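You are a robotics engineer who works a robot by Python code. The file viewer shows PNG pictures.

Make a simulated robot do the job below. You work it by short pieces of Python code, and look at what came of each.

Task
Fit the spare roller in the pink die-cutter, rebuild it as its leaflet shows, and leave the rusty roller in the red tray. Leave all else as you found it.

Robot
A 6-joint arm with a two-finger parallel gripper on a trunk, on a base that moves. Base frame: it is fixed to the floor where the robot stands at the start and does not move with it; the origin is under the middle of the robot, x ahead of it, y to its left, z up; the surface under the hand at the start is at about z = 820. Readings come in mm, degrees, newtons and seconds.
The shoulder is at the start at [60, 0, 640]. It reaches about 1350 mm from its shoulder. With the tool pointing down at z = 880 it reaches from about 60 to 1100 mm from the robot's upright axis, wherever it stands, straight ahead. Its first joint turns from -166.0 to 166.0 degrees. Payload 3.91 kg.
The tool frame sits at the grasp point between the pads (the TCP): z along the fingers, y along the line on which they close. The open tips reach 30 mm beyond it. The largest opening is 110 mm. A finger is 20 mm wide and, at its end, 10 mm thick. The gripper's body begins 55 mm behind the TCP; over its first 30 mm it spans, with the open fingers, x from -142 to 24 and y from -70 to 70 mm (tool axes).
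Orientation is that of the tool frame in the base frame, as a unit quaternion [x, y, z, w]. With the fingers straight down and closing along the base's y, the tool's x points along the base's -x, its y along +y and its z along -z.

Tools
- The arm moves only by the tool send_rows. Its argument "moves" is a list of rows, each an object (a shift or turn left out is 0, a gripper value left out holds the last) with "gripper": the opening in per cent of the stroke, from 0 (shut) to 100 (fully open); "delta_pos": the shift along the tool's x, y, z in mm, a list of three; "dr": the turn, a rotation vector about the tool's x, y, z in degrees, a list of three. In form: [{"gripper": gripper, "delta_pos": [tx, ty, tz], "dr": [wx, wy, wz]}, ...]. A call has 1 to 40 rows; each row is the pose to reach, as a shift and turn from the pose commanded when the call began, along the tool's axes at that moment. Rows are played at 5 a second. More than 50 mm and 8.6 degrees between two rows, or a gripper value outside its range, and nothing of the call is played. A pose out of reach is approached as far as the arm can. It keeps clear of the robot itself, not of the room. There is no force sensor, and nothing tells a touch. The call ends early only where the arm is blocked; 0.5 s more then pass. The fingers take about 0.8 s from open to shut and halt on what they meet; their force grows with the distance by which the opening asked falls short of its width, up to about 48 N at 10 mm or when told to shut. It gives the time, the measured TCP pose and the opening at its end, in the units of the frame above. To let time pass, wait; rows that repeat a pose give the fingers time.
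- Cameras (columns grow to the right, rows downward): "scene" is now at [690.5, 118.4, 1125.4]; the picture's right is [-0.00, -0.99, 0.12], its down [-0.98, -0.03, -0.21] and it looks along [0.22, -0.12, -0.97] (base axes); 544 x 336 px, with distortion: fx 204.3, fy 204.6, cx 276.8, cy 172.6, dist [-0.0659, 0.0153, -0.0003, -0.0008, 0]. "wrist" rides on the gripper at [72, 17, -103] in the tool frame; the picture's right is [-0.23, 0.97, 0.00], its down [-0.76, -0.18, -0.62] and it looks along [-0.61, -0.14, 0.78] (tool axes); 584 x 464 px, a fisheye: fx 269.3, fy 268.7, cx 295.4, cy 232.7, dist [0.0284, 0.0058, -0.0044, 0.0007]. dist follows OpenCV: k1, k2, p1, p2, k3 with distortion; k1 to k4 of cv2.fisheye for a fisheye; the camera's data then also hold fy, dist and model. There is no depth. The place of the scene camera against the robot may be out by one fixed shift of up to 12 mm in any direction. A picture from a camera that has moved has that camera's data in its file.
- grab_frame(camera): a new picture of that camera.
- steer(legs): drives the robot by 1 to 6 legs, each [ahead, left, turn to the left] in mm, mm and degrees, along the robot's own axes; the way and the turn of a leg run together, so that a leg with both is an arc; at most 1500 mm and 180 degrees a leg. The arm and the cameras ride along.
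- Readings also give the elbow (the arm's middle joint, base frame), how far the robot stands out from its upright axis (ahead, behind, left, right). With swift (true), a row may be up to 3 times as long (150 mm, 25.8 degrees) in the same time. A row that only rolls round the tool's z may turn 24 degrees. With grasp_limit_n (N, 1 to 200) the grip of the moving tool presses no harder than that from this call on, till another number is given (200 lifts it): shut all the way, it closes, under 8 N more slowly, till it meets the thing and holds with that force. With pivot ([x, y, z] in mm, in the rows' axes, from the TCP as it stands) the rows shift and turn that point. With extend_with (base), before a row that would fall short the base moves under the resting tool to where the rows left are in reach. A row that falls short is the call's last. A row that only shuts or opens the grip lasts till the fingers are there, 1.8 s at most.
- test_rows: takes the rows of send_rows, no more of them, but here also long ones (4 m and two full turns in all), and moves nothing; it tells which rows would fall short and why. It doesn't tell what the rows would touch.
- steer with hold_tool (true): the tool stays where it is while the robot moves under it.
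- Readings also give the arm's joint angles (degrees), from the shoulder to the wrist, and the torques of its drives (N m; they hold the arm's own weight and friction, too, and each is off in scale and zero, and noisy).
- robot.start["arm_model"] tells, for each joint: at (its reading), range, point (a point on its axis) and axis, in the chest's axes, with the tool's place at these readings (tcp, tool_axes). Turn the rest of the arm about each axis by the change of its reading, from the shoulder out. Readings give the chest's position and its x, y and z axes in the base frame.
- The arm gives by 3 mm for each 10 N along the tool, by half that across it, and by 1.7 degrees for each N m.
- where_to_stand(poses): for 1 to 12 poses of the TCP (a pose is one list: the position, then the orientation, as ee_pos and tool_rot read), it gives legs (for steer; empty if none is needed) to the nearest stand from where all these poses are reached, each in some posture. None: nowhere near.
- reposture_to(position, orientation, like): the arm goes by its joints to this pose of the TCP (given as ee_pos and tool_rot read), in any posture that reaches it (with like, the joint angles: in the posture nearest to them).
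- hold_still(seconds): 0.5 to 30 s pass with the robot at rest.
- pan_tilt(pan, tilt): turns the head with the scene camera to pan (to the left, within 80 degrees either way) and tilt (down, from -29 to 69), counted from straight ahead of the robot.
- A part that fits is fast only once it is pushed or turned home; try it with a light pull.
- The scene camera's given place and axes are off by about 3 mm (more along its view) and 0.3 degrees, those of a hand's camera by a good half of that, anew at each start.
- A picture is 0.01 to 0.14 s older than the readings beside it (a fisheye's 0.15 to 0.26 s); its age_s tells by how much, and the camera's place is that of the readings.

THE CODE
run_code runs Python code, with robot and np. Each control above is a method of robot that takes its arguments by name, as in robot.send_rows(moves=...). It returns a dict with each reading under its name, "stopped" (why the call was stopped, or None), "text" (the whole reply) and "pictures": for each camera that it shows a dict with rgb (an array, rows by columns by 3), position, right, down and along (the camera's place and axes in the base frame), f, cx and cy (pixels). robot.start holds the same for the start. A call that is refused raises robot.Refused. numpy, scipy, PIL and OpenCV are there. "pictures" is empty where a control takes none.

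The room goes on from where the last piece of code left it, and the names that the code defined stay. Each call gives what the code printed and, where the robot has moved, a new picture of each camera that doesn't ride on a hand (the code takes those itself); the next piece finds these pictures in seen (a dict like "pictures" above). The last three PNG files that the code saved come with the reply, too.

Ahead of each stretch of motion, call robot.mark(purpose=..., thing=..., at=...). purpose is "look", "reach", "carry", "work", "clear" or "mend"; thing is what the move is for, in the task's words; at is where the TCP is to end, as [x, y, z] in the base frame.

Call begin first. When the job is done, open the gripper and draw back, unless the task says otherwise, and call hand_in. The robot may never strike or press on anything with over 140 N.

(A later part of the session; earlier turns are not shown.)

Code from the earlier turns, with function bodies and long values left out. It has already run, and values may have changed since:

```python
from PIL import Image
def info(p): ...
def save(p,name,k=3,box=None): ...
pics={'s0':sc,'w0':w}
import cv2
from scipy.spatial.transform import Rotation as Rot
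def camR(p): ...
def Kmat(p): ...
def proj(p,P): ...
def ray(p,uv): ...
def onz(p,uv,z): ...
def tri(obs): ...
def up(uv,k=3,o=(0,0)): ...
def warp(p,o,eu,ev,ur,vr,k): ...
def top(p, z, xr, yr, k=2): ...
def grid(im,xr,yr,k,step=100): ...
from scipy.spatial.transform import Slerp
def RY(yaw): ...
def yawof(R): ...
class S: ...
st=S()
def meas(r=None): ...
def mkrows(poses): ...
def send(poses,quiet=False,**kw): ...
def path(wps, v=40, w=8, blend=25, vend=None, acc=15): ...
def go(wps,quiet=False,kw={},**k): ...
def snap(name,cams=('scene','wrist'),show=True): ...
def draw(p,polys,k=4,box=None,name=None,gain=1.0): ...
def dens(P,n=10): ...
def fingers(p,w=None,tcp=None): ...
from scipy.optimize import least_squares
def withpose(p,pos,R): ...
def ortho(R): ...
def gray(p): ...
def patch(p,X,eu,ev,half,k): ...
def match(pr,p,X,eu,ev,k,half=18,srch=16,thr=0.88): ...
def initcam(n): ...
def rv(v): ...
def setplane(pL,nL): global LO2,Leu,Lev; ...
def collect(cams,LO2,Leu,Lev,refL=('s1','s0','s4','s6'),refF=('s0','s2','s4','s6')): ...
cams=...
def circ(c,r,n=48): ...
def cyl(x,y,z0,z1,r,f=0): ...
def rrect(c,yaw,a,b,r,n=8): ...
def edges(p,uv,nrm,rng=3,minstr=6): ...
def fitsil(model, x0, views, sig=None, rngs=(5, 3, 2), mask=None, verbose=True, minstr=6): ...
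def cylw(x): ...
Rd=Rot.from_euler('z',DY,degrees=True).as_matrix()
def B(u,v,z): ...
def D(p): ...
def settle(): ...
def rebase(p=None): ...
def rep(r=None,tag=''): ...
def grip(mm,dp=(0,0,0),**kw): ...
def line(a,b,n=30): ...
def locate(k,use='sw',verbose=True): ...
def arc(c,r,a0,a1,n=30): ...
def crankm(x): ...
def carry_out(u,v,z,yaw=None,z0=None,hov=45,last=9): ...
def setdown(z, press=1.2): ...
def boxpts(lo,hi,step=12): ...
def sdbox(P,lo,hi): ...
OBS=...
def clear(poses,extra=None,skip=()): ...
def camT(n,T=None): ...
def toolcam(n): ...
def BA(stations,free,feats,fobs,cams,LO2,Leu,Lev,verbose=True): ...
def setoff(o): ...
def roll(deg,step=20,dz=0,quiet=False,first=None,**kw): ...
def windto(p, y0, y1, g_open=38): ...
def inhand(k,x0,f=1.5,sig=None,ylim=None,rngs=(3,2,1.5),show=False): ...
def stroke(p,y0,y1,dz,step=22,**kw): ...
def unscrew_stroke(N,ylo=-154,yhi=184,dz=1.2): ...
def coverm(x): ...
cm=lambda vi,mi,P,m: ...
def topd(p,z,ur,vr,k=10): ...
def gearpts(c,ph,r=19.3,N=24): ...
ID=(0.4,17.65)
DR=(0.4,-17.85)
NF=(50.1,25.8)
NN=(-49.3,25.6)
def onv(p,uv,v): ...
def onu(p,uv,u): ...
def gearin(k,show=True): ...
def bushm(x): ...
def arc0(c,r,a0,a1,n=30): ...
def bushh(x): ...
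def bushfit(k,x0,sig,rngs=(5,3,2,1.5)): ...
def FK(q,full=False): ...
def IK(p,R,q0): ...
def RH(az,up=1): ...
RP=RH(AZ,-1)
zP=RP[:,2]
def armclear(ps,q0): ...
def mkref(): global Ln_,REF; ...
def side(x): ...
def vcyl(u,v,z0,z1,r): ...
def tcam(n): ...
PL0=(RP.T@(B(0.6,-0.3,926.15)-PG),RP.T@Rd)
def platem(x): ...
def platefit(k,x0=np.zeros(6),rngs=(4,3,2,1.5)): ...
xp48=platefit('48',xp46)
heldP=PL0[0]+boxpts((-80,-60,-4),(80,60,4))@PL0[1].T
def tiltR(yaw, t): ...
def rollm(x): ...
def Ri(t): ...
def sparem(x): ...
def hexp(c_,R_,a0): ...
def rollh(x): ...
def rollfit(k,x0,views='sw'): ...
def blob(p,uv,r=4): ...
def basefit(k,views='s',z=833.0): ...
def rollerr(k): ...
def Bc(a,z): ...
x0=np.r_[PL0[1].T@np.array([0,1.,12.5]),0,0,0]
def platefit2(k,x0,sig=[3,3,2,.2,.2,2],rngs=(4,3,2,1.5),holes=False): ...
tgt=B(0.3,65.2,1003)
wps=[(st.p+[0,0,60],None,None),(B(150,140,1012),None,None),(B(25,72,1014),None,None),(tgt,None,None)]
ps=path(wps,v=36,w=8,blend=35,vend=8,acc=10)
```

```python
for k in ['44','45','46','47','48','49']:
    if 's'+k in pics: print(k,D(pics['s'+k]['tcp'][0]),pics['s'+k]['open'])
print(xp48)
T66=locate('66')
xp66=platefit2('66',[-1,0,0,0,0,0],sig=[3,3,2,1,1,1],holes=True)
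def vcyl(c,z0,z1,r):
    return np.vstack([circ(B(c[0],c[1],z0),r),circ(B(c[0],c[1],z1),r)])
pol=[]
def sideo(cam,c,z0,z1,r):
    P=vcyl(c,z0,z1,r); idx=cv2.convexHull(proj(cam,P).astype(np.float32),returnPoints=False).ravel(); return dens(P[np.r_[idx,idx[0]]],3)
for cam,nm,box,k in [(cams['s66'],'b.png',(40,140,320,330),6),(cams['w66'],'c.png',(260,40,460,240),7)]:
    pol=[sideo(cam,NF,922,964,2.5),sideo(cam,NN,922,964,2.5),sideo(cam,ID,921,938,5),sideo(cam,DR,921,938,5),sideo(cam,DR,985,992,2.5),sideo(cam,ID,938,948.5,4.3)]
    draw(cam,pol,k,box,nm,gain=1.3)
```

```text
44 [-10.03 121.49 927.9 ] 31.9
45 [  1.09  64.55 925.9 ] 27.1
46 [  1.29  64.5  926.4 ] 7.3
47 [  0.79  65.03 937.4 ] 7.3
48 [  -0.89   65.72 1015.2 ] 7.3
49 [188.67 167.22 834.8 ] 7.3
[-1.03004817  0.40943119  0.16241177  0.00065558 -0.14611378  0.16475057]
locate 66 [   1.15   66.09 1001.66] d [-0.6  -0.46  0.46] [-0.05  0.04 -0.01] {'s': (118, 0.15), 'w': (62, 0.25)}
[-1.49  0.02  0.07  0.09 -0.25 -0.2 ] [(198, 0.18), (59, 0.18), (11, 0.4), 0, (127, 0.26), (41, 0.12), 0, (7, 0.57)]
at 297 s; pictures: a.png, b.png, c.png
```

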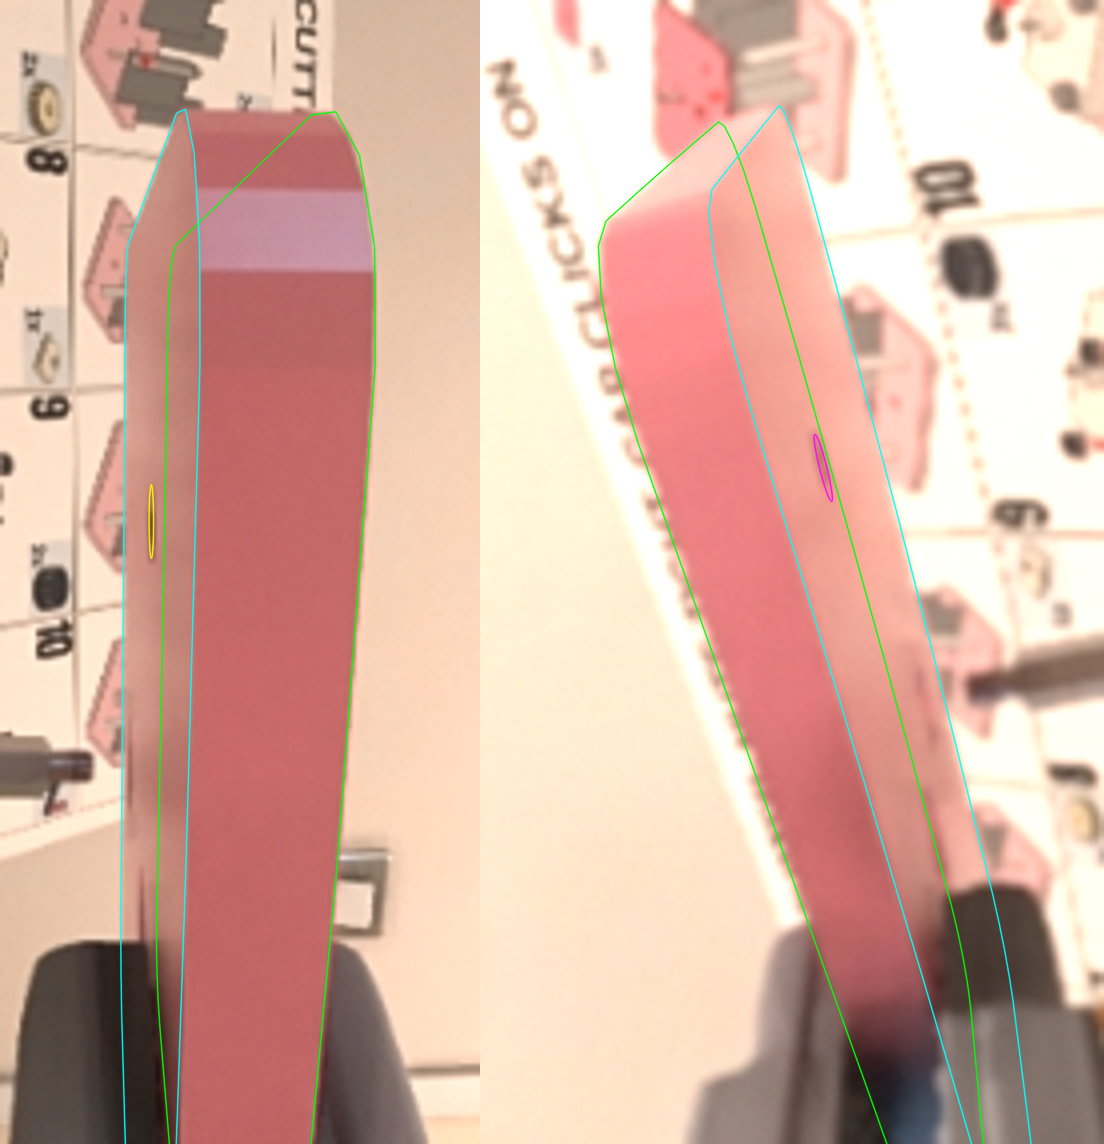

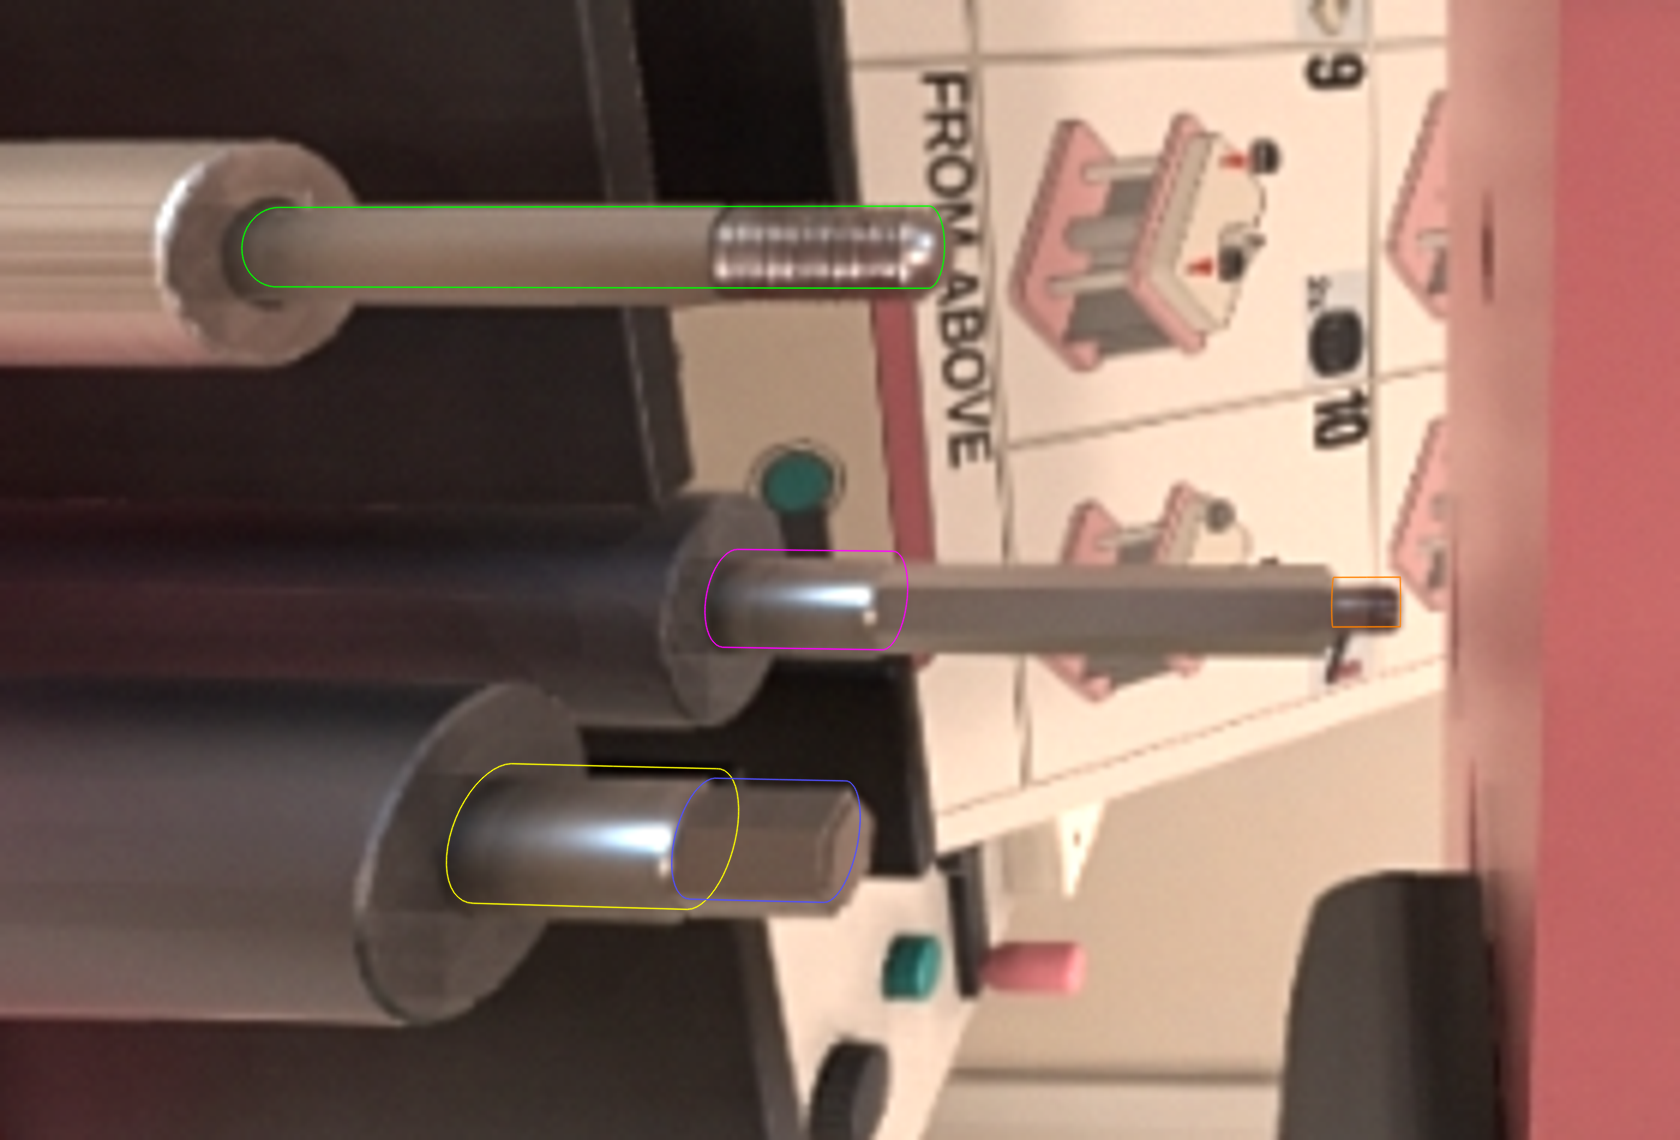

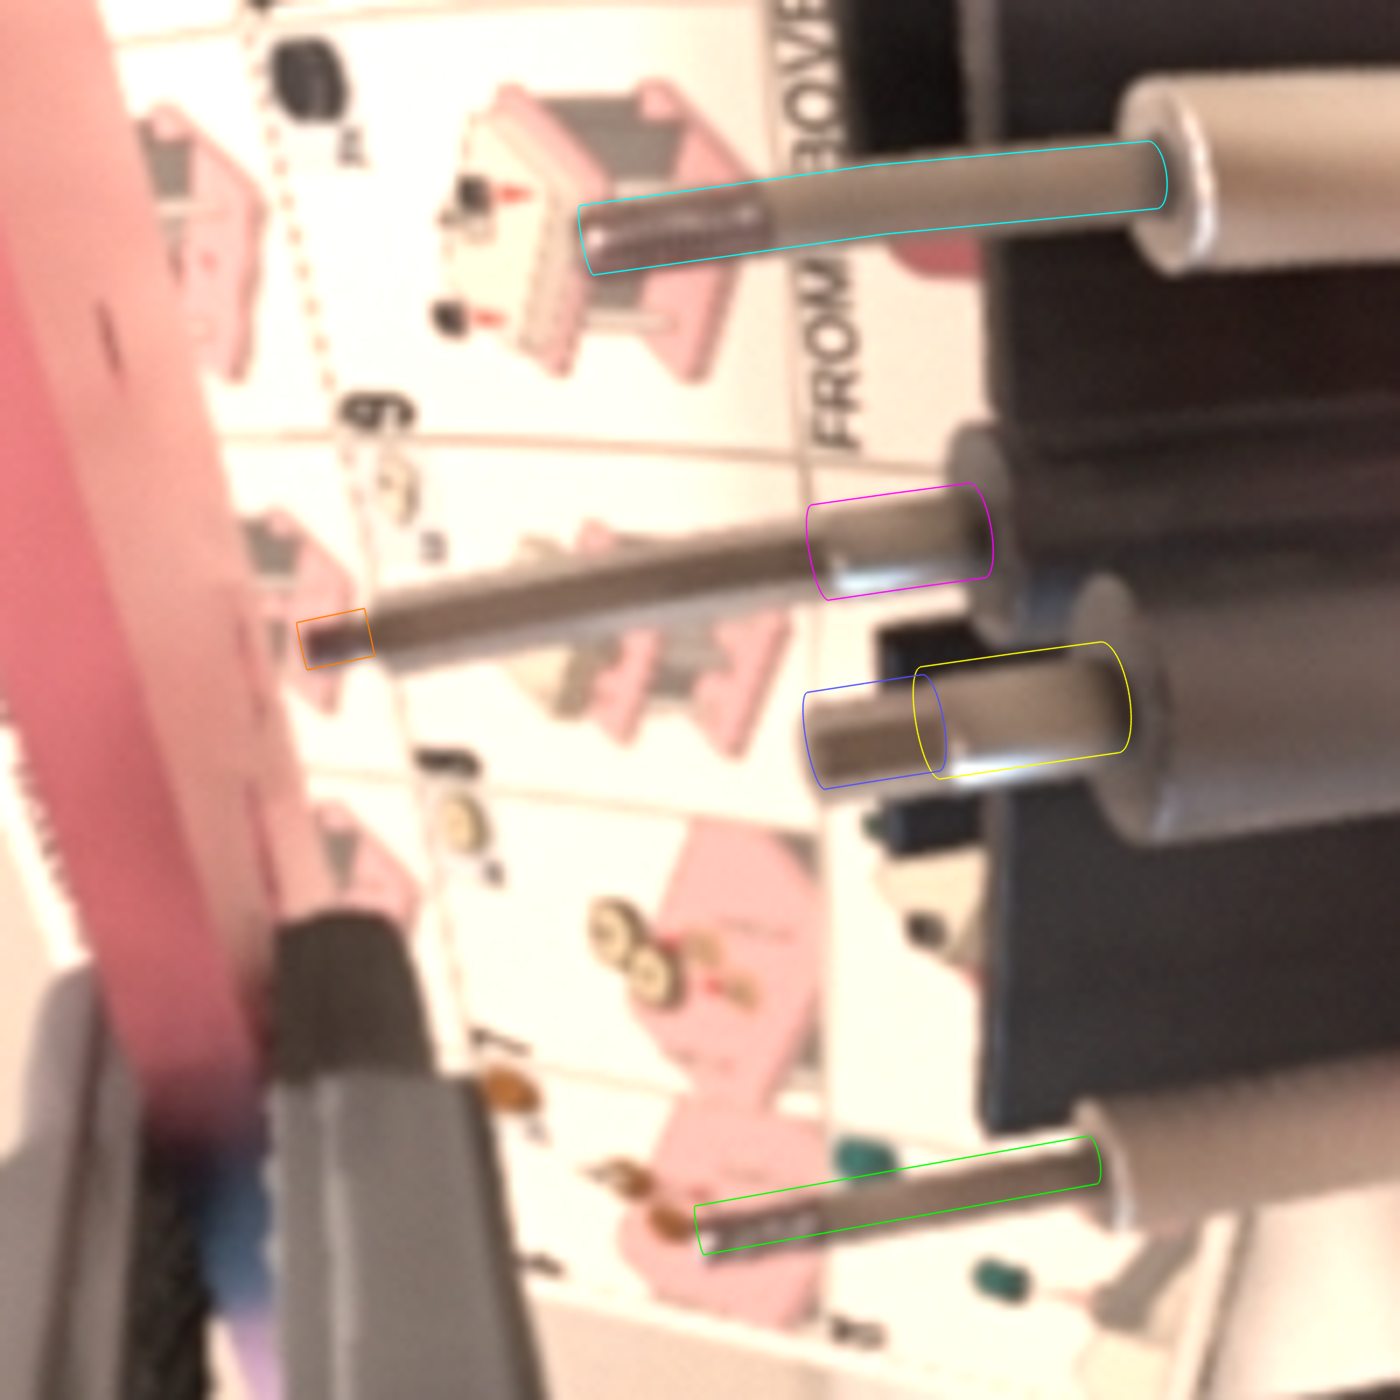

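```python
def vside(c,z0,z1,r,cam):
    # two silhouette lines of an upright cylinder as seen from cam
    C=B(c[0],c[1],0)[:2]; d=C-np.array(cam['position'])[:2]; L=np.linalg.norm(d); d/=L; n=np.array([-d[1],d[0]]); s=r/L
    out=[]
    for sg in(1,-1):
        q=C+r*(sg*n*np.sqrt(1-s*s)-d*s); out.append(line(np.r_[q,z0],np.r_[q,z1]))
    return out
def fitpost(c,z0,z1,r,views,rfree=.3,rngs=(3,2,1.5),verbose=False):
    # position and radius of an upright post from its side edges
    x=np.array([c[0],c[1],r],float); x0=x.copy()
    for rng in rngs:
        obs=[]
        for vi,cam in enumerate(views):
            for si,Ln in enumerate(vside(x[:2],z0,z1,x[2],cam)):
                P=np.linspace(Ln[0],Ln[-1],24); uv=proj(cam,P)
                H,W=cam['rgb'].shape[:2]
                if not np.isfinite(uv).all() or (uv[:,1]>H-4).any() or (uv[:,0]>W-4).any() or (uv<4).any(): continue
                d=np.gradient(uv,axis=0); nr=np.stack([d[:,1],-d[:,0]],1); nr/=np.linalg.norm(nr,axis=1)[:,None]
                e,ok=edges(cam,uv,nr,rng,2.5); obs.append((vi,si,ok,nr,e))
        def res(x,parts=False):
            out=[]
            for vi,si,ok,nr,e in obs:
                Ln=vside(x[:2],z0,z1,x[2],views[vi])[si]; P=np.linspace(Ln[0],Ln[-1],24); out.append(((proj(views[vi],P)-e)*nr).sum(1)[ok])
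            if parts: return out
            e=np.concatenate(out)/.4; e=np.sign(e)*np.sqrt(2*np.log1p(e*e/2)); return np.r_[e*.5,(x-x0)/[2,2,rfree]]
        x=least_squares(res,x).x
    if verbose: print(x.round(2),[(len(o),round(float(np.median(o)),2)) if len(o) else 0 for o in res(x,True)])
    return x
def holes_of(xp,T):
    t=PL0[0]+PL0[1]@xp[:3]; Rr=PL0[1]@rv(xp[3:6])
    return [D(T[0]+T[1]@(t+Rr@np.array(h))) for h in [(49.65,26.1,-4),(-49.65,26.1,-4),(0,17.75,-4),(0,-17.75,-4)]]
for k,xp in [('48',xp48),('66',xp66)]:
    T=locate(k); vs=[cams['s'+k],cams['w'+k]]
    fitpost(NF,926,962,2.9,vs,verbose=True); fitpost(NN,926,962,2.9,vs,verbose=True); fitpost(ID,924,936,5,vs,verbose=True); fitpost(DR,924,936,5,vs,verbose=True)
    print(np.round(holes_of(xp,T),2))
for k in ['46','47']:
    T=locate(k); vs=[cams['s'+k],cams['w'+k]]; xp=platefit2(k,[-1,0,0,0,0,0],sig=[3,3,2,1,1,1])
    fitpost(NF,945,962,2.9,vs,verbose=True); fitpost(NN,945,962,2.9,vs,verbose=True)
    print(np.round(holes_of(xp,T),2))
```

```text
locate 48 [  -0.88   65.72 1015.28] d [0.01 0.   0.08] [ 0.01 -0.01 -0.04] {'s': (144, 0.18), 'w': (82, 1.14)}
[49.84 26.91  2.95] [(24, -0.12), (24, 0.23), (24, 0.27), (22, -0.39)]
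[-49.93  25.63   3.11] [(21, 0.04), (20, 0.03)]
[-0.09 18.51  5.06] [(24, -0.0), (24, 0.03), (24, -0.02), (24, -0.01)]
[ -0.19 -16.78   5.  ] [(22, -0.11), (17, 0.12), (22, 0.17), (24, -0.11)]
[[  48.66   26.73 1011.3 ]
 [ -50.63   26.56 1011.14]
 [  -0.97   18.3  1011.17]
 [  -0.91  -17.2  1010.96]]
locate 66 [   1.15   66.09 1001.66] d [-0.6  -0.46  0.46] [-0.05  0.04 -0.01] {'s': (118, 0.15), 'w': (62, 0.25)}
[50.11 27.47  2.93] [(23, -0.12), (23, 0.51), (24, 0.19), (23, -0.41)]
[-49.13  25.8    3.05] [(24, -0.0), (20, 0.16)]
[ 0.68 19.33  4.97] [(22, 0.01), (23, -0.08), (24, 0.01), (24, 0.01)]
[  0.36 -16.22   4.98] [(23, -0.09), (23, 0.15), (24, 0.08), (24, -0.09)]
[[ 50.49  26.46 997.97]
 [-48.81  26.75 997.61]
 [  0.82  18.26 997.78]
 [  0.72 -17.24 997.75]]
locate 46 [  0.54  64.52 925.93] d [-0.74  0.02 -0.47] [ 0.08 -0.01 -0.03] {'s': (53, 0.17), 'w': (55, 0.21)}
[-0.52 -0.16  1.28 -1.04  0.01  0.8 ] [(177, 0.32), (58, 0.15), 0, 0, (98, 0.26), (41, 0.24), 0, 0]
[50.33 25.62  2.89] [(24, 0.04), (22, -0.02), (8, -0.33), (11, 0.2)]
[-48.59  25.6    2.65] [(23, -0.06), (24, 0.02)]
[[ 50.3   25.4  922.83]
 [-48.99  24.14 922.67]
 [  0.76  16.42 922.9 ]
 [  1.21 -19.07 923.55]]
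locate 47 [  0.15  65.47 937.1 ] d [-0.64  0.44 -0.3 ] [-0.04  0.06 -0.07] {'s': (48, 0.09)}
[-1.07  0.42  0.25 -0.11 -0.14  0.12] [(194, 0.2), (59, 0.14), 0, 0, (135, 0.24), (41, 0.12), 0, 0]
[49.84 25.38  2.86] [(12, 0.01), (12, -0.06), (13, -0.08), (6, 0.62)]
[-49.07  25.39   2.57] [(17, 0.18), (19, 0.01)]
[[ 49.77  26.55 933.24]
 [-49.53  26.23 932.96]
 [  0.15  18.04 933.07]
 [  0.26 -17.46 932.96]]
at 297 s; pictures: a.png
```

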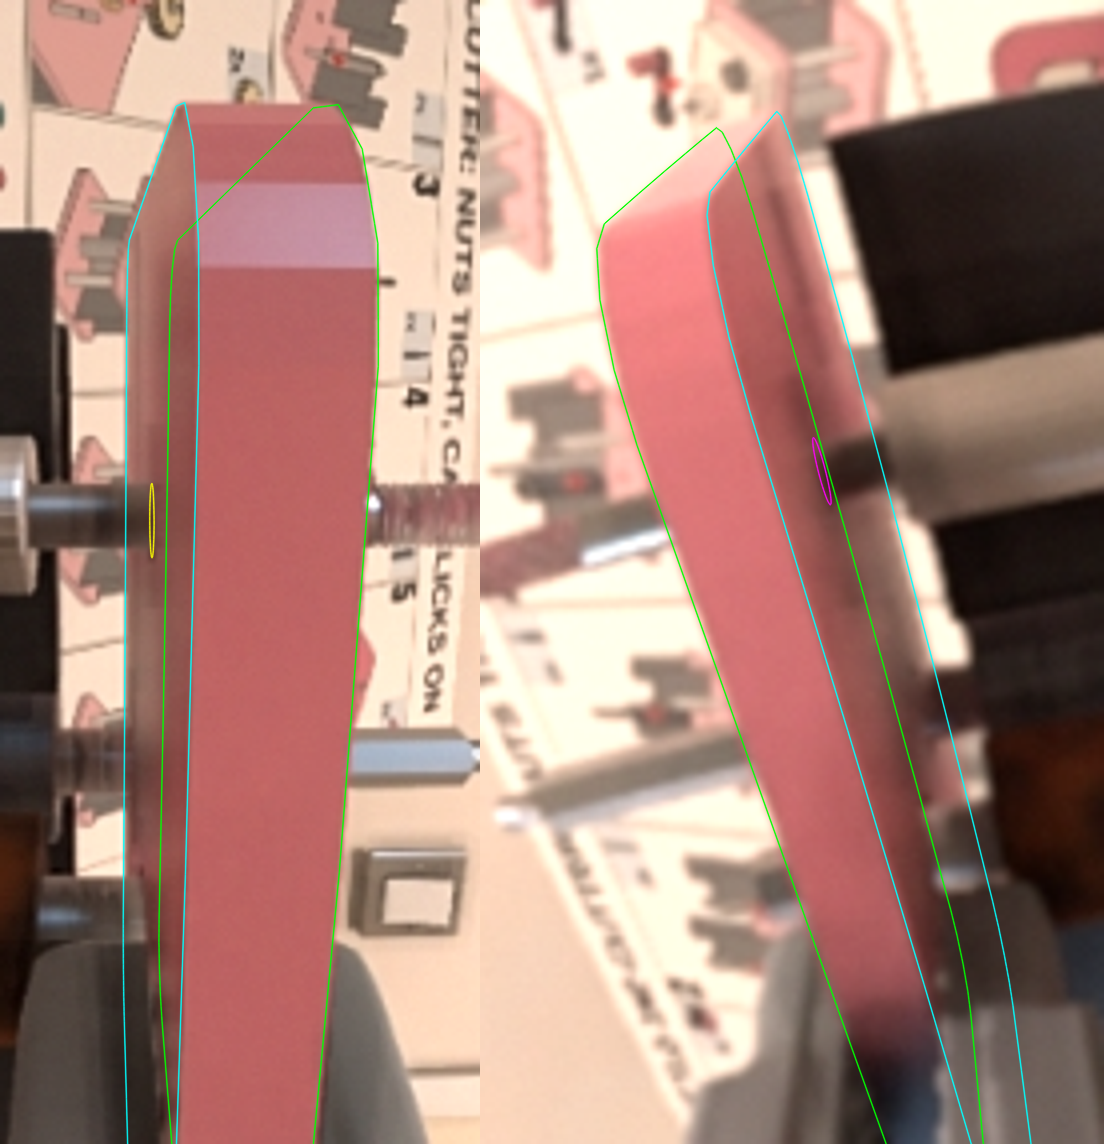

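```python
rebase(T66[0])
go([(st.p+Rd@np.array([-0.3,0.8,-4]),None,None),(st.p+Rd@np.array([-0.3,0.8,-30.5]),None,None)],v=8,acc=4,blend=2)
settle(); rep(); snap('67',show=False)
def platecheck(k,x0):
    T=locate(k); vs=[cams['s'+k],cams['w'+k]]; xp=platefit2(k,x0,sig=[3,3,2,1,1,1],holes=False)
    o=[fitpost(NF,926,946,2.95,vs,.05,verbose=True),fitpost(NN,926,946,2.95,vs,.05,verbose=True),fitpost(ID,924,936,5,vs,.05,verbose=True),fitpost(DR,924,936,5,vs,.05,verbose=True)]
    h=np.array(holes_of(xp,T)); print(h.round(2)); print((np.array(o)[:,:2]-h[:,:2]).round(2))
    t=PL0[0]+PL0[1]@xp[:3]; Rr=PL0[1]@rv(xp[3:6]); f=lambda P:T[0]+(t+np.array(P)@Rr.T)@T[1].T
    pol=[f(circ((49.65,26.1,-4.05),3.3)),f(circ((-49.65,26.1,-4.05),3.3)),f(line((49.65,26.1,-4.05),(49.65,26.1,-30))),f(line((-49.65,26.1,-4.05),(-49.65,26.1,-30)))]
    a=draw(vs[0],pol,9,(215,155,315,215),gain=1.3); b=draw(vs[1],pol,9,(250,60,350,120),gain=1.); Image.fromarray(np.vstack([a,b])).save('b.png')
    return T,xp
T67,xp67=platecheck('67',xp66)
```

```text
t 298.6 uvz [  2.7  65.1 970.4] err [ 1.8 -1.8 -0.8] pure [-1.2 -0.7  0.5] yaw 23.2 rerr [-0.16 -0.03  0.21] open 7.5 q [-34.0, 17.8, 0.0, 100.0, -84.9, 99.7, 28.6] tq [-0.99, -40.37, 0.04, -20.81, -1.76, 1.05, 0.16] 
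 t 299.1 uvz [  2.7  65.1 970.6] err [ 1.8 -1.8 -0.6] pure [-1.2 -0.7  0.7] yaw 22.9 rerr [-0.02  0.08 -0.03] open 7.5 q [-34.0, 17.8, 0.0, 100.0, -84.8, 99.7, 28.5] tq [-2.22, -41.14, -0.02, -20.14, -1.82, 0.95, 0.13] 
locate 67 [  2.11  65.47 971.77] d [-0.55  0.36  1.17] [ 0.   -0.02  0.01] {'s': (68, 0.15), 'w': (55, 0.21)}
[-1.37  0.02  0.08  0.06 -0.25  0.01] [(176, 0.24), (57, 0.21), 0, 0, (133, 0.2), (41, 0.18), 0, 0]
[50.33 27.15  2.96] [(23, -0.14), (22, 0.29), (24, 0.34), (23, -0.59)]
[-48.73  25.84   2.95] [(22, -0.03), (24, 0.02)]
[ 0.82 19.22  4.97] [(24, -0.07), (24, 0.1), (24, 0.22), (24, -0.21)]
[  0.55 -16.12   4.96] [(23, 0.01), (24, -0.14), (11, 0.12), (24, -0.08)]
[[ 51.42  25.98 968.05]
 [-47.88  25.99 967.72]
 [  1.77  17.63 967.87]
 [  1.77 -17.87 967.83]]
[[-1.09  1.17]
 [-0.85 -0.15]
 [-0.95  1.59]
 [-1.22  1.75]]
at 299 s; pictures: scene, a.png, b.png
```

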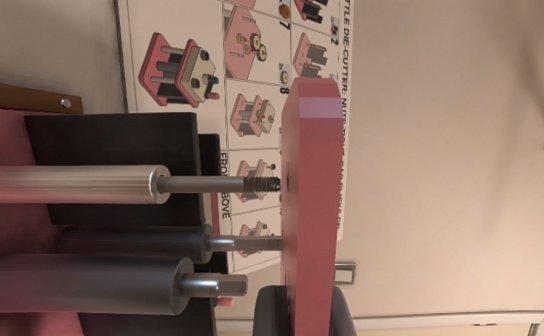

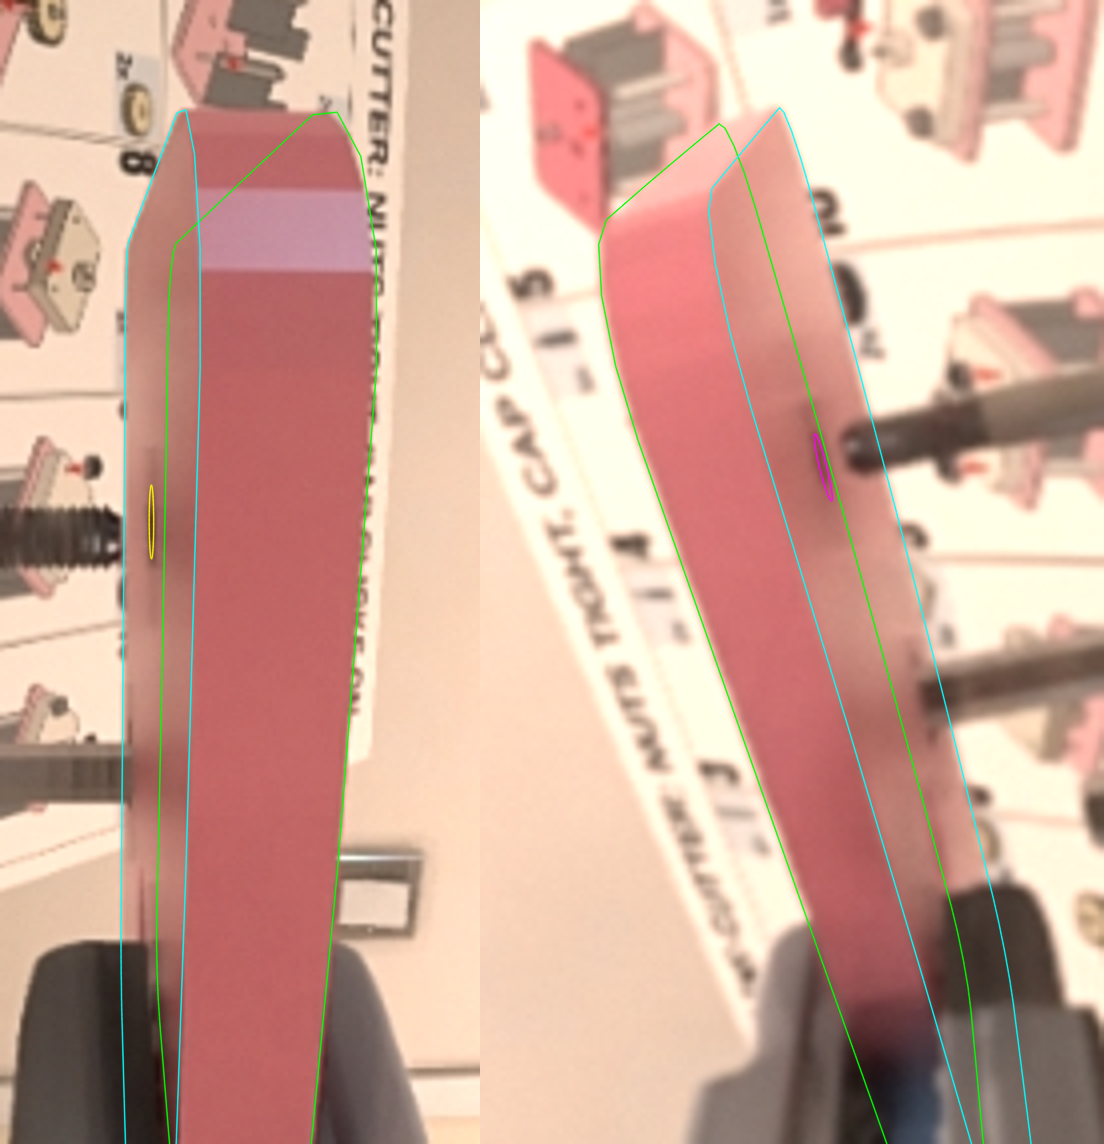

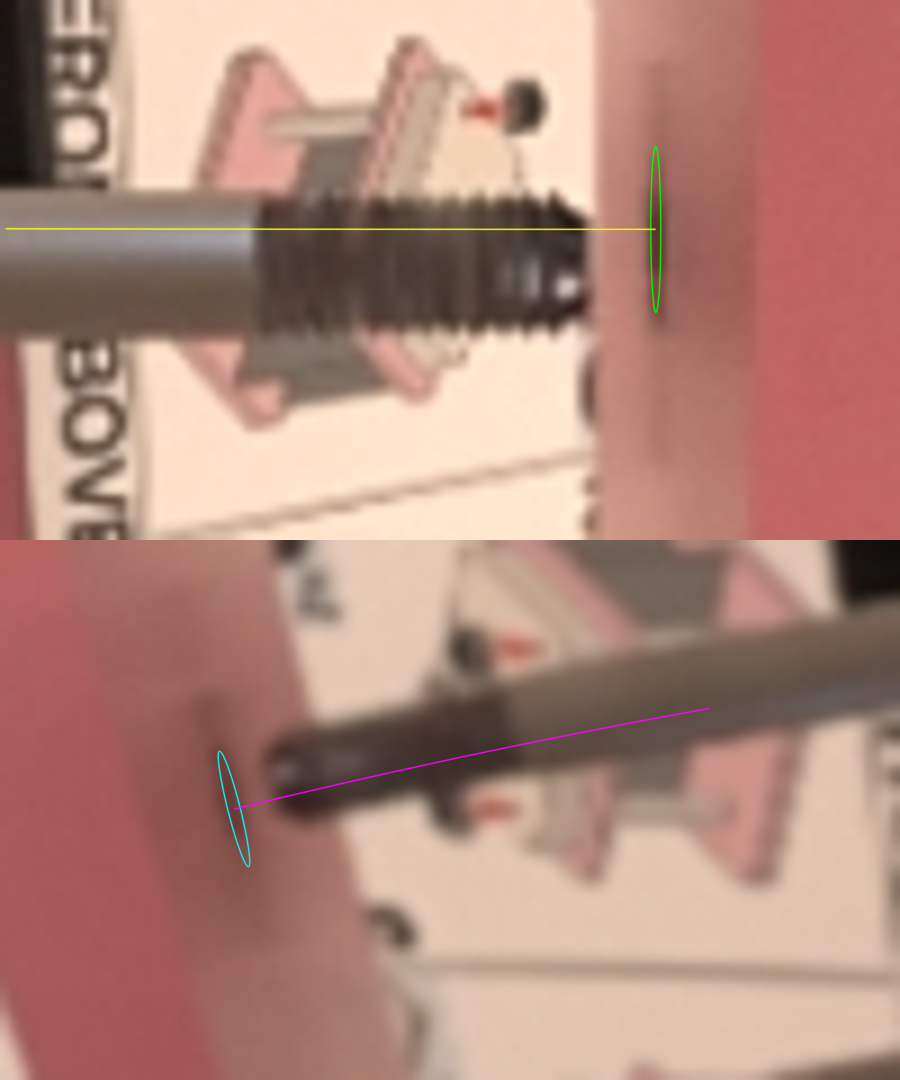

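```python
rebase(T67[0])
d=Rd@np.array([-1.0,1.2,0])
robot.mark(purpose='work',thing='top plate',at=list(B(1.0,66.5,926)))
send([(st.p+d+[0,0,-1.5],st.R,0),(st.p+d+[0,0,-3.5],st.R,0),(st.p+d+[0,0,-5.5],st.R,0),(st.p+d+[0,0,-8],st.R,0)])
settle(); rep(); snap('68',show=False)
T68,xp68=platecheck('68',xp67)
```

```text
t 300.3 uvz [  1.   65.7 962.9] err [-0.2 -1.  -0.9] pure [-1.9 -1.3  1. ] yaw 23.2 rerr [-0.08 -0.02  0.23] open 7.5 q [-34.1, 18.1, 0.0, 100.7, -84.7, 99.6, 29.5] tq [-2.65, -39.55, -0.56, -19.94, -1.76, 0.86, 0.18] 
 t 300.8 uvz [  1.5  65.6 962.5] err [ 0.4 -1.1 -1.3] pure [-1.3 -1.5  0.6] yaw 23.2 rerr [-0.08 -0.02  0.23] open 7.5 q [-34.1, 18.1, 0.0, 100.7, -84.7, 99.6, 29.5] tq [-2.58, -41.26, -0.43, -20.14, -1.76, 0.82, 0.13] 
locate 68 [  0.85  66.55 962.24] d [-0.68  0.97 -0.26] [ 0.06  0.08 -0.04] {'s': (70, 0.15), 'w': (55, 0.18)}
[-1.36 -0.25  0.18  0.02 -0.16 -0.04] [(200, 0.21), (59, 0.16), 0, 0, (151, 0.13), (41, 0.24), 0, 0]
[50.03 27.33  2.94] [(24, -0.16), (24, 0.08), (19, 0.36), (19, -0.59)]
[-48.71  25.09   2.93] [(24, 0.09), (24, -0.13)]
[ 0.62 19.25  4.97] [(23, -0.09), (21, 0.18), (24, 0.53), (24, -0.43)]
[  0.39 -16.03   4.99] [(24, -0.06), (21, 0.05), (6, 0.35), (24, -0.07)]
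[[ 50.34  26.92 958.52]
 [-48.96  26.66 958.35]
 [  0.71  18.44 958.43]
 [  0.81 -17.06 958.42]]
[[-0.31  0.41]
 [ 0.25 -1.57]
 [-0.09  0.81]
 [-0.42  1.03]]
at 301 s; pictures: scene, a.png, b.png
```

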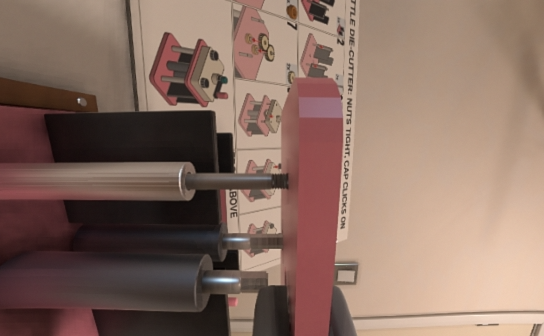

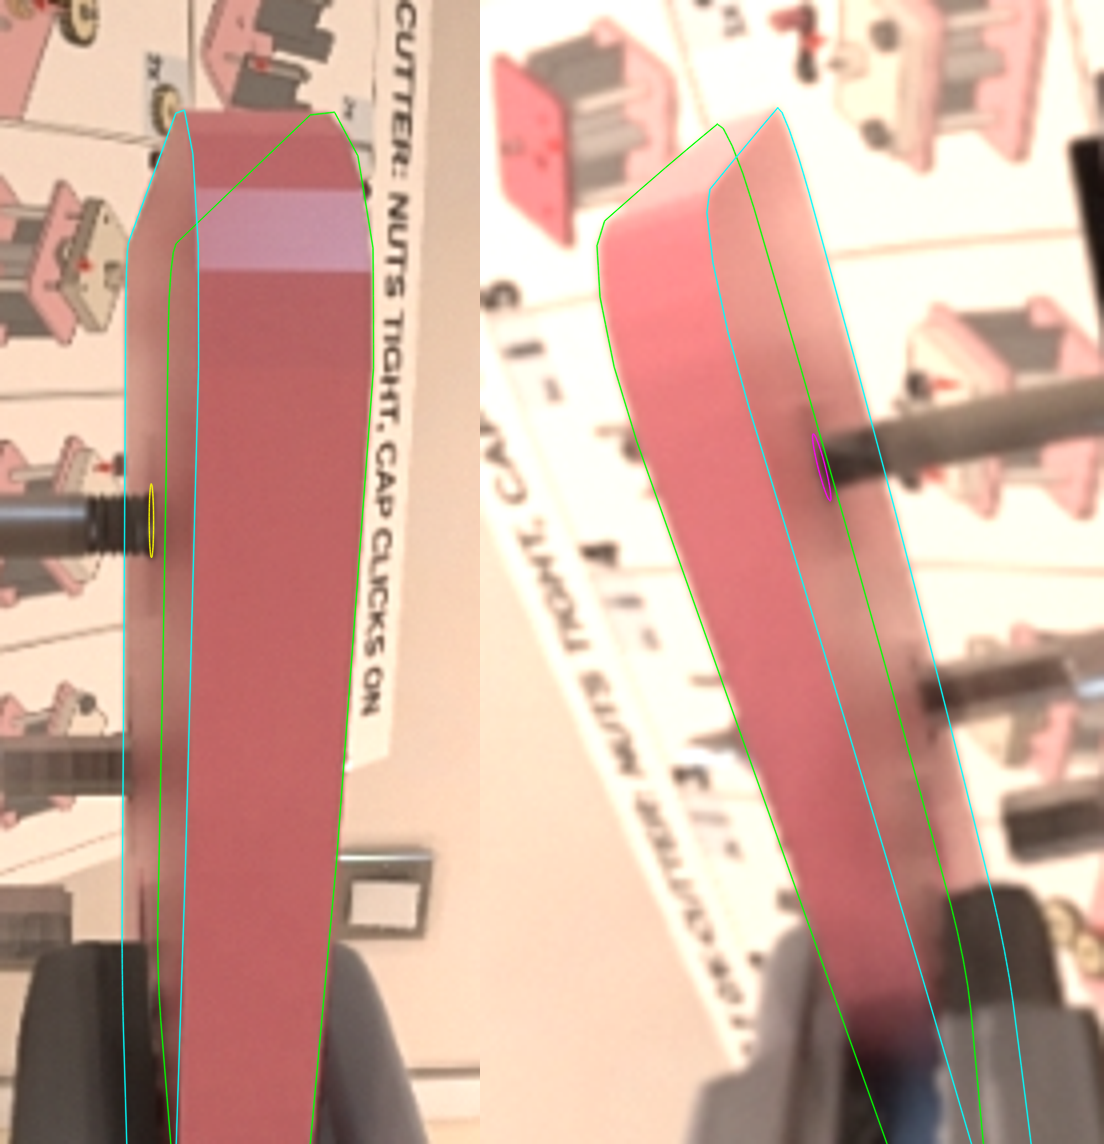

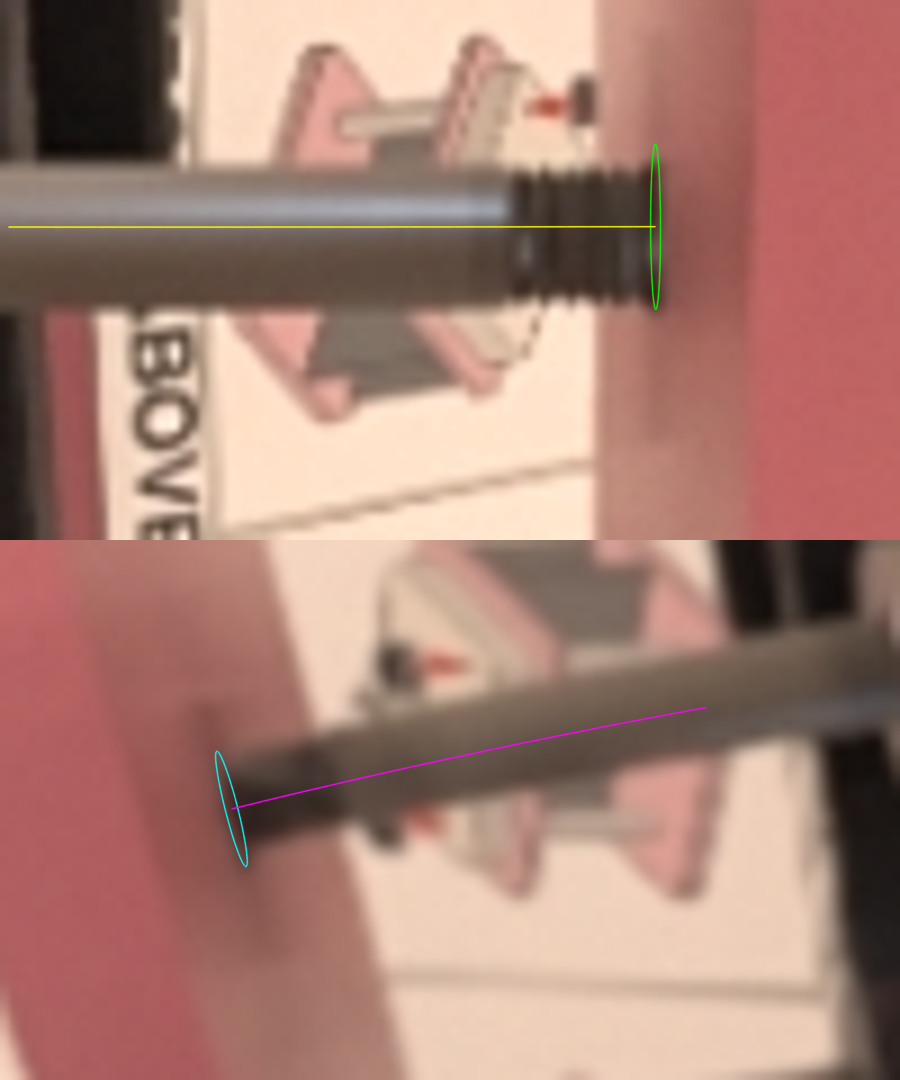

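```python
rebase(T68[0])
d=Rd@np.array([-0.2,0.3,0])
go([(st.p+d+[0,0,-20],None,None)],v=5,acc=4,quiet=False)
p,_=meas()
if p[2]-st.p[2]<2.5:
    go([(st.p+[0,0,-17.0],None,None)],v=5,acc=4,vend=2)
settle(); rep(); snap('69')
T69=locate('69')
```

```text
t 302.2 uvz [  0.9  66.1 943.6] err [ 0.3 -0.7  1.4] pure [-1.7 -1.2  1.7] yaw 23.2 rerr [-0.08 -0.02  0.23] open 7.5 q [-34.1, 18.9, 0.0, 101.7, -84.4, 99.4, 31.3] tq [-3.19, -42.01, 0.32, -20.13, -1.8, 0.91, 0.15] 
 t 303.5 uvz [  0.7  65.4 925.9] err [ 0.  -1.5  0.7] pure [-2. -2.  1.] yaw 23.2 rerr [-0.08 -0.02  0.23] open 7.5 q [-34.1, 19.7, 0.0, 102.5, -84.2, 99.3, 32.9] tq [-5.25, -39.49, -0.52, -19.53, -1.49, 1.08, 0.23] 
 t 304.0 uvz [  0.6  65.4 925.7] err [-0.1 -1.5  0.5] pure [-2.1 -2.   0.8] yaw 23.2 rerr [-0.08 -0.02  0.23] open 7.5 q [-34.1, 19.7, 0.0, 102.6, -84.2, 99.3, 32.9] tq [-4.83, -40.2, -0.74, -19.52, -1.47, 0.89, 0.18] 
locate 69 [  0.82  66.4  926.35] d [0.26 1.01 0.65] [-0.06 -0.01  0.01] {'s': (54, 0.15), 'w': (52, 0.18)}
at 304 s; pictures: scene, s.png, w.png
```

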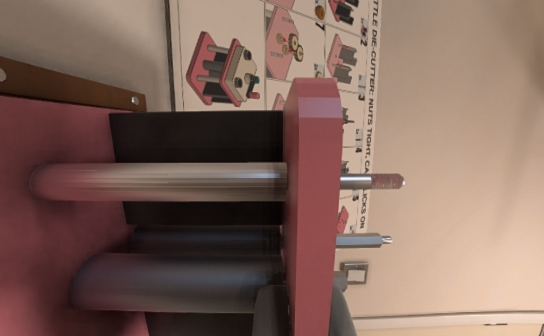

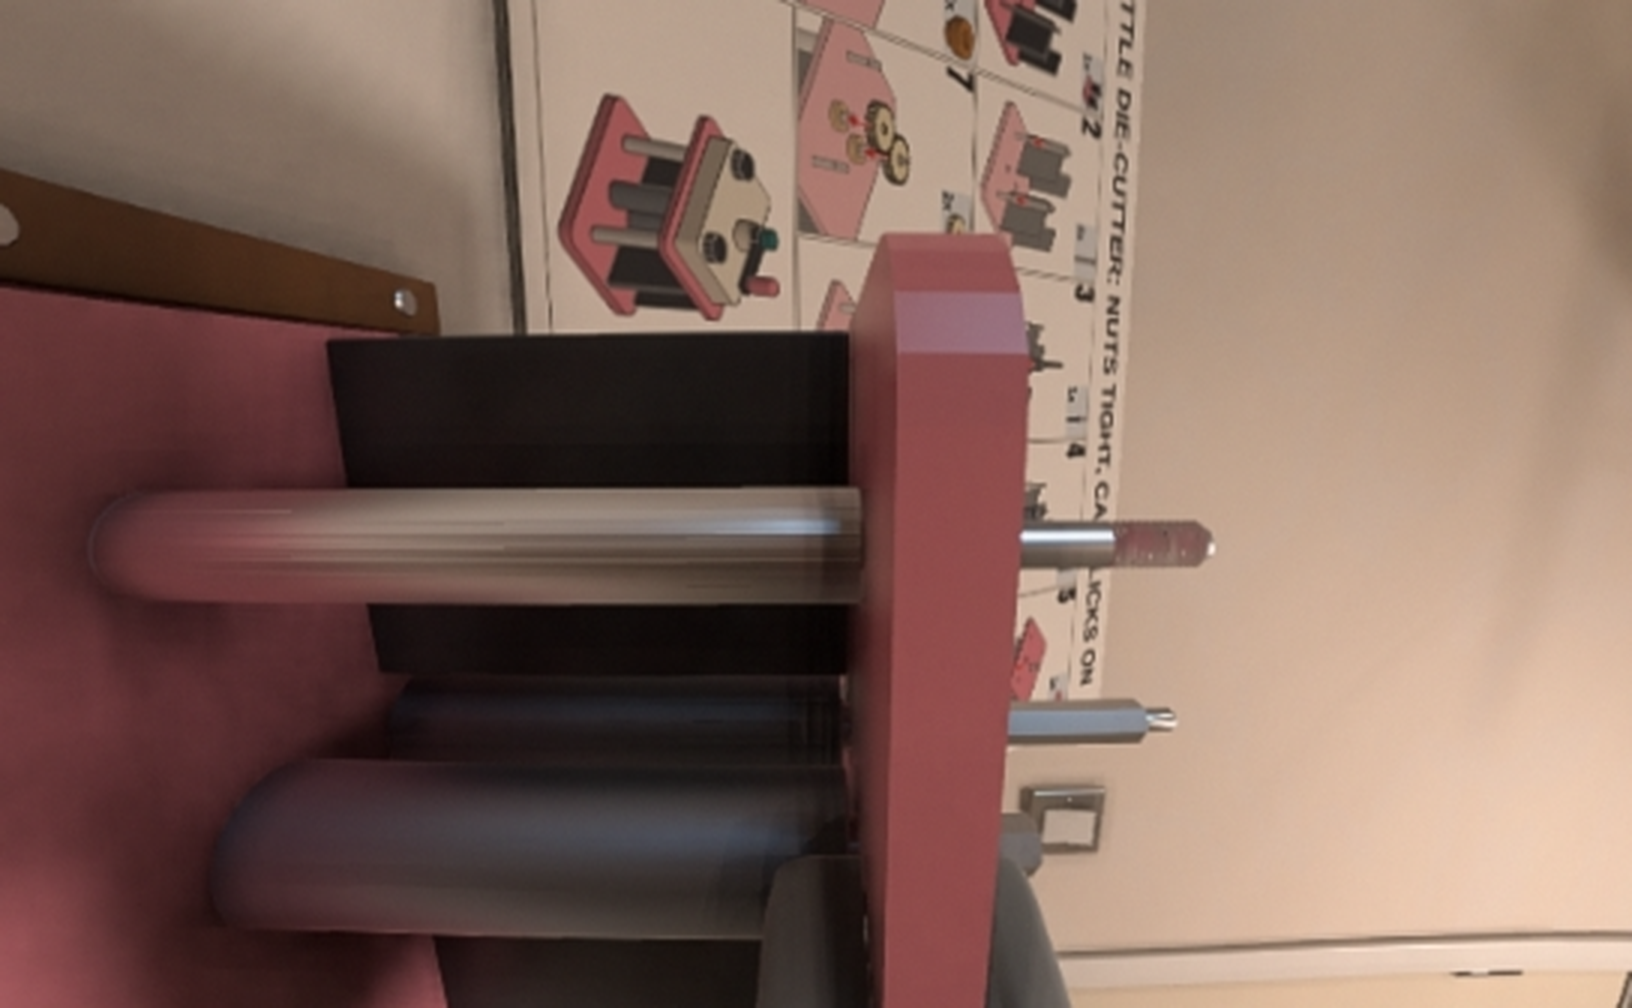

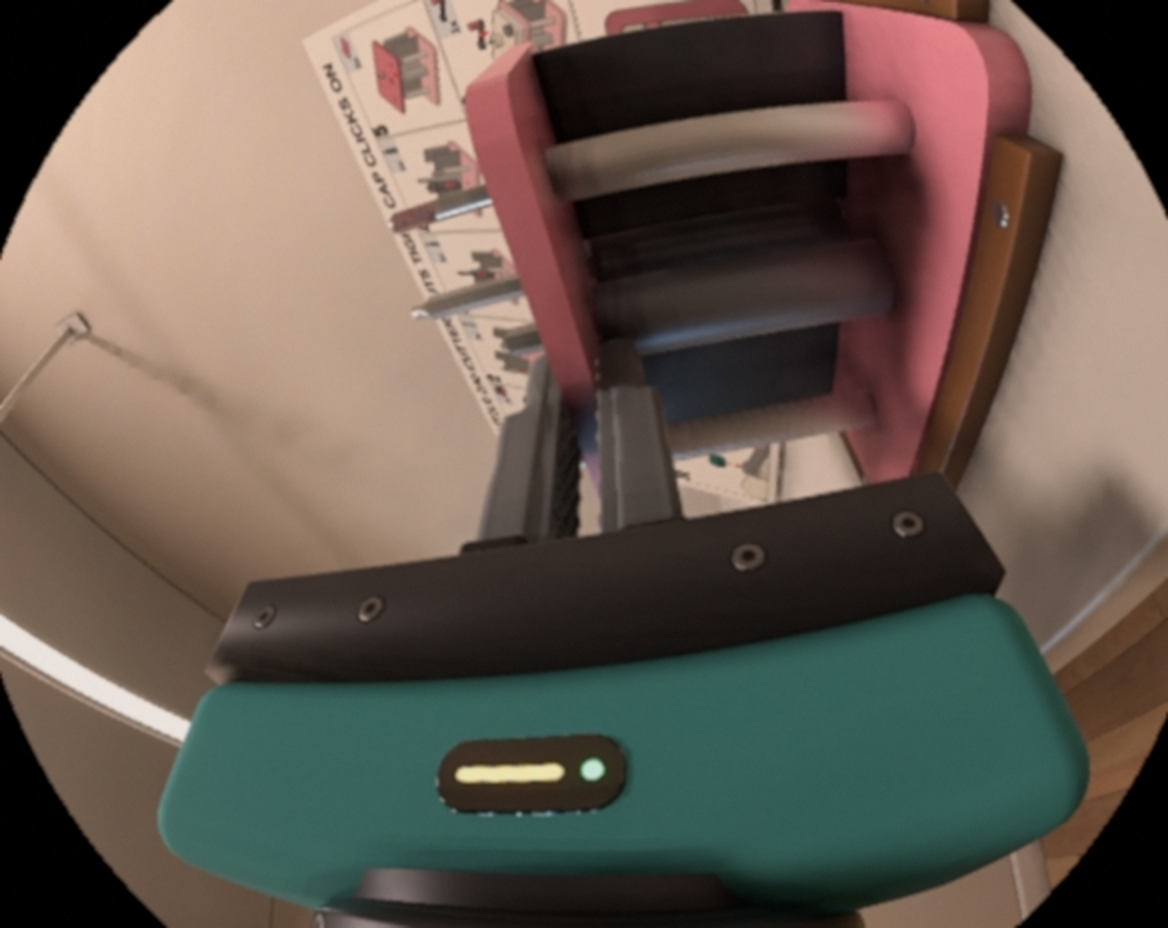

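```python
OBS['top']=((-80,-60,922),(80,60,931))
robot.mark(purpose='clear',thing='top plate',at=list(st.p-55*zP))
grip(26,dp=(0,0,0.6))
p0=st.p.copy()
Rm=Slerp([0,1],Rot.from_matrix(np.array([RP,RY(13)])))
bD=B(-265.2,-78.4,858.3)
wps=[(p0-58*zP+[0,0,2],None,26),(B(-130,120,975),Rm(0.5).as_matrix(),30),(B(-262,-55,950),RY(13),32),(bD+[0,0,45],RY(13),32),(bD+[0,0,14],RY(13),32)]
ps=path(wps,v=42,w=8,blend=22,vend=10,acc=12)
print(len(ps)); print(clear(ps[3:])); print(armclear(ps,st.r['joint angles']))
```

```text
t 304.7 uvz [ -0.   68.1 927. ] err [-0.7  1.2  1.2] pure [-2.7  0.7  1.5] yaw 22.7 rerr [-0.25  0.03 -0.2 ] open 25.6 q [-34.2, 19.8, 0.0, 102.4, -83.9, 99.7, 32.8] tq [-1.21, -40.24, -0.36, -19.42, -1.45, 0.83, 0.13] 
18
[(('fing', 'table'), 22), (('fing', 'top'), 34), (('head', 'leaf'), 34), (('fing', 'block'), 37), (('head', 'top'), 51), (('head', 'rodN'), 54)]
({}, array([-39., -12.,   0., 101., -84.,  69., -10.]), array([ -3.,  21.,   0., 122.,   0., 102.,  33.]))
at 305 s; pictures: scene
```

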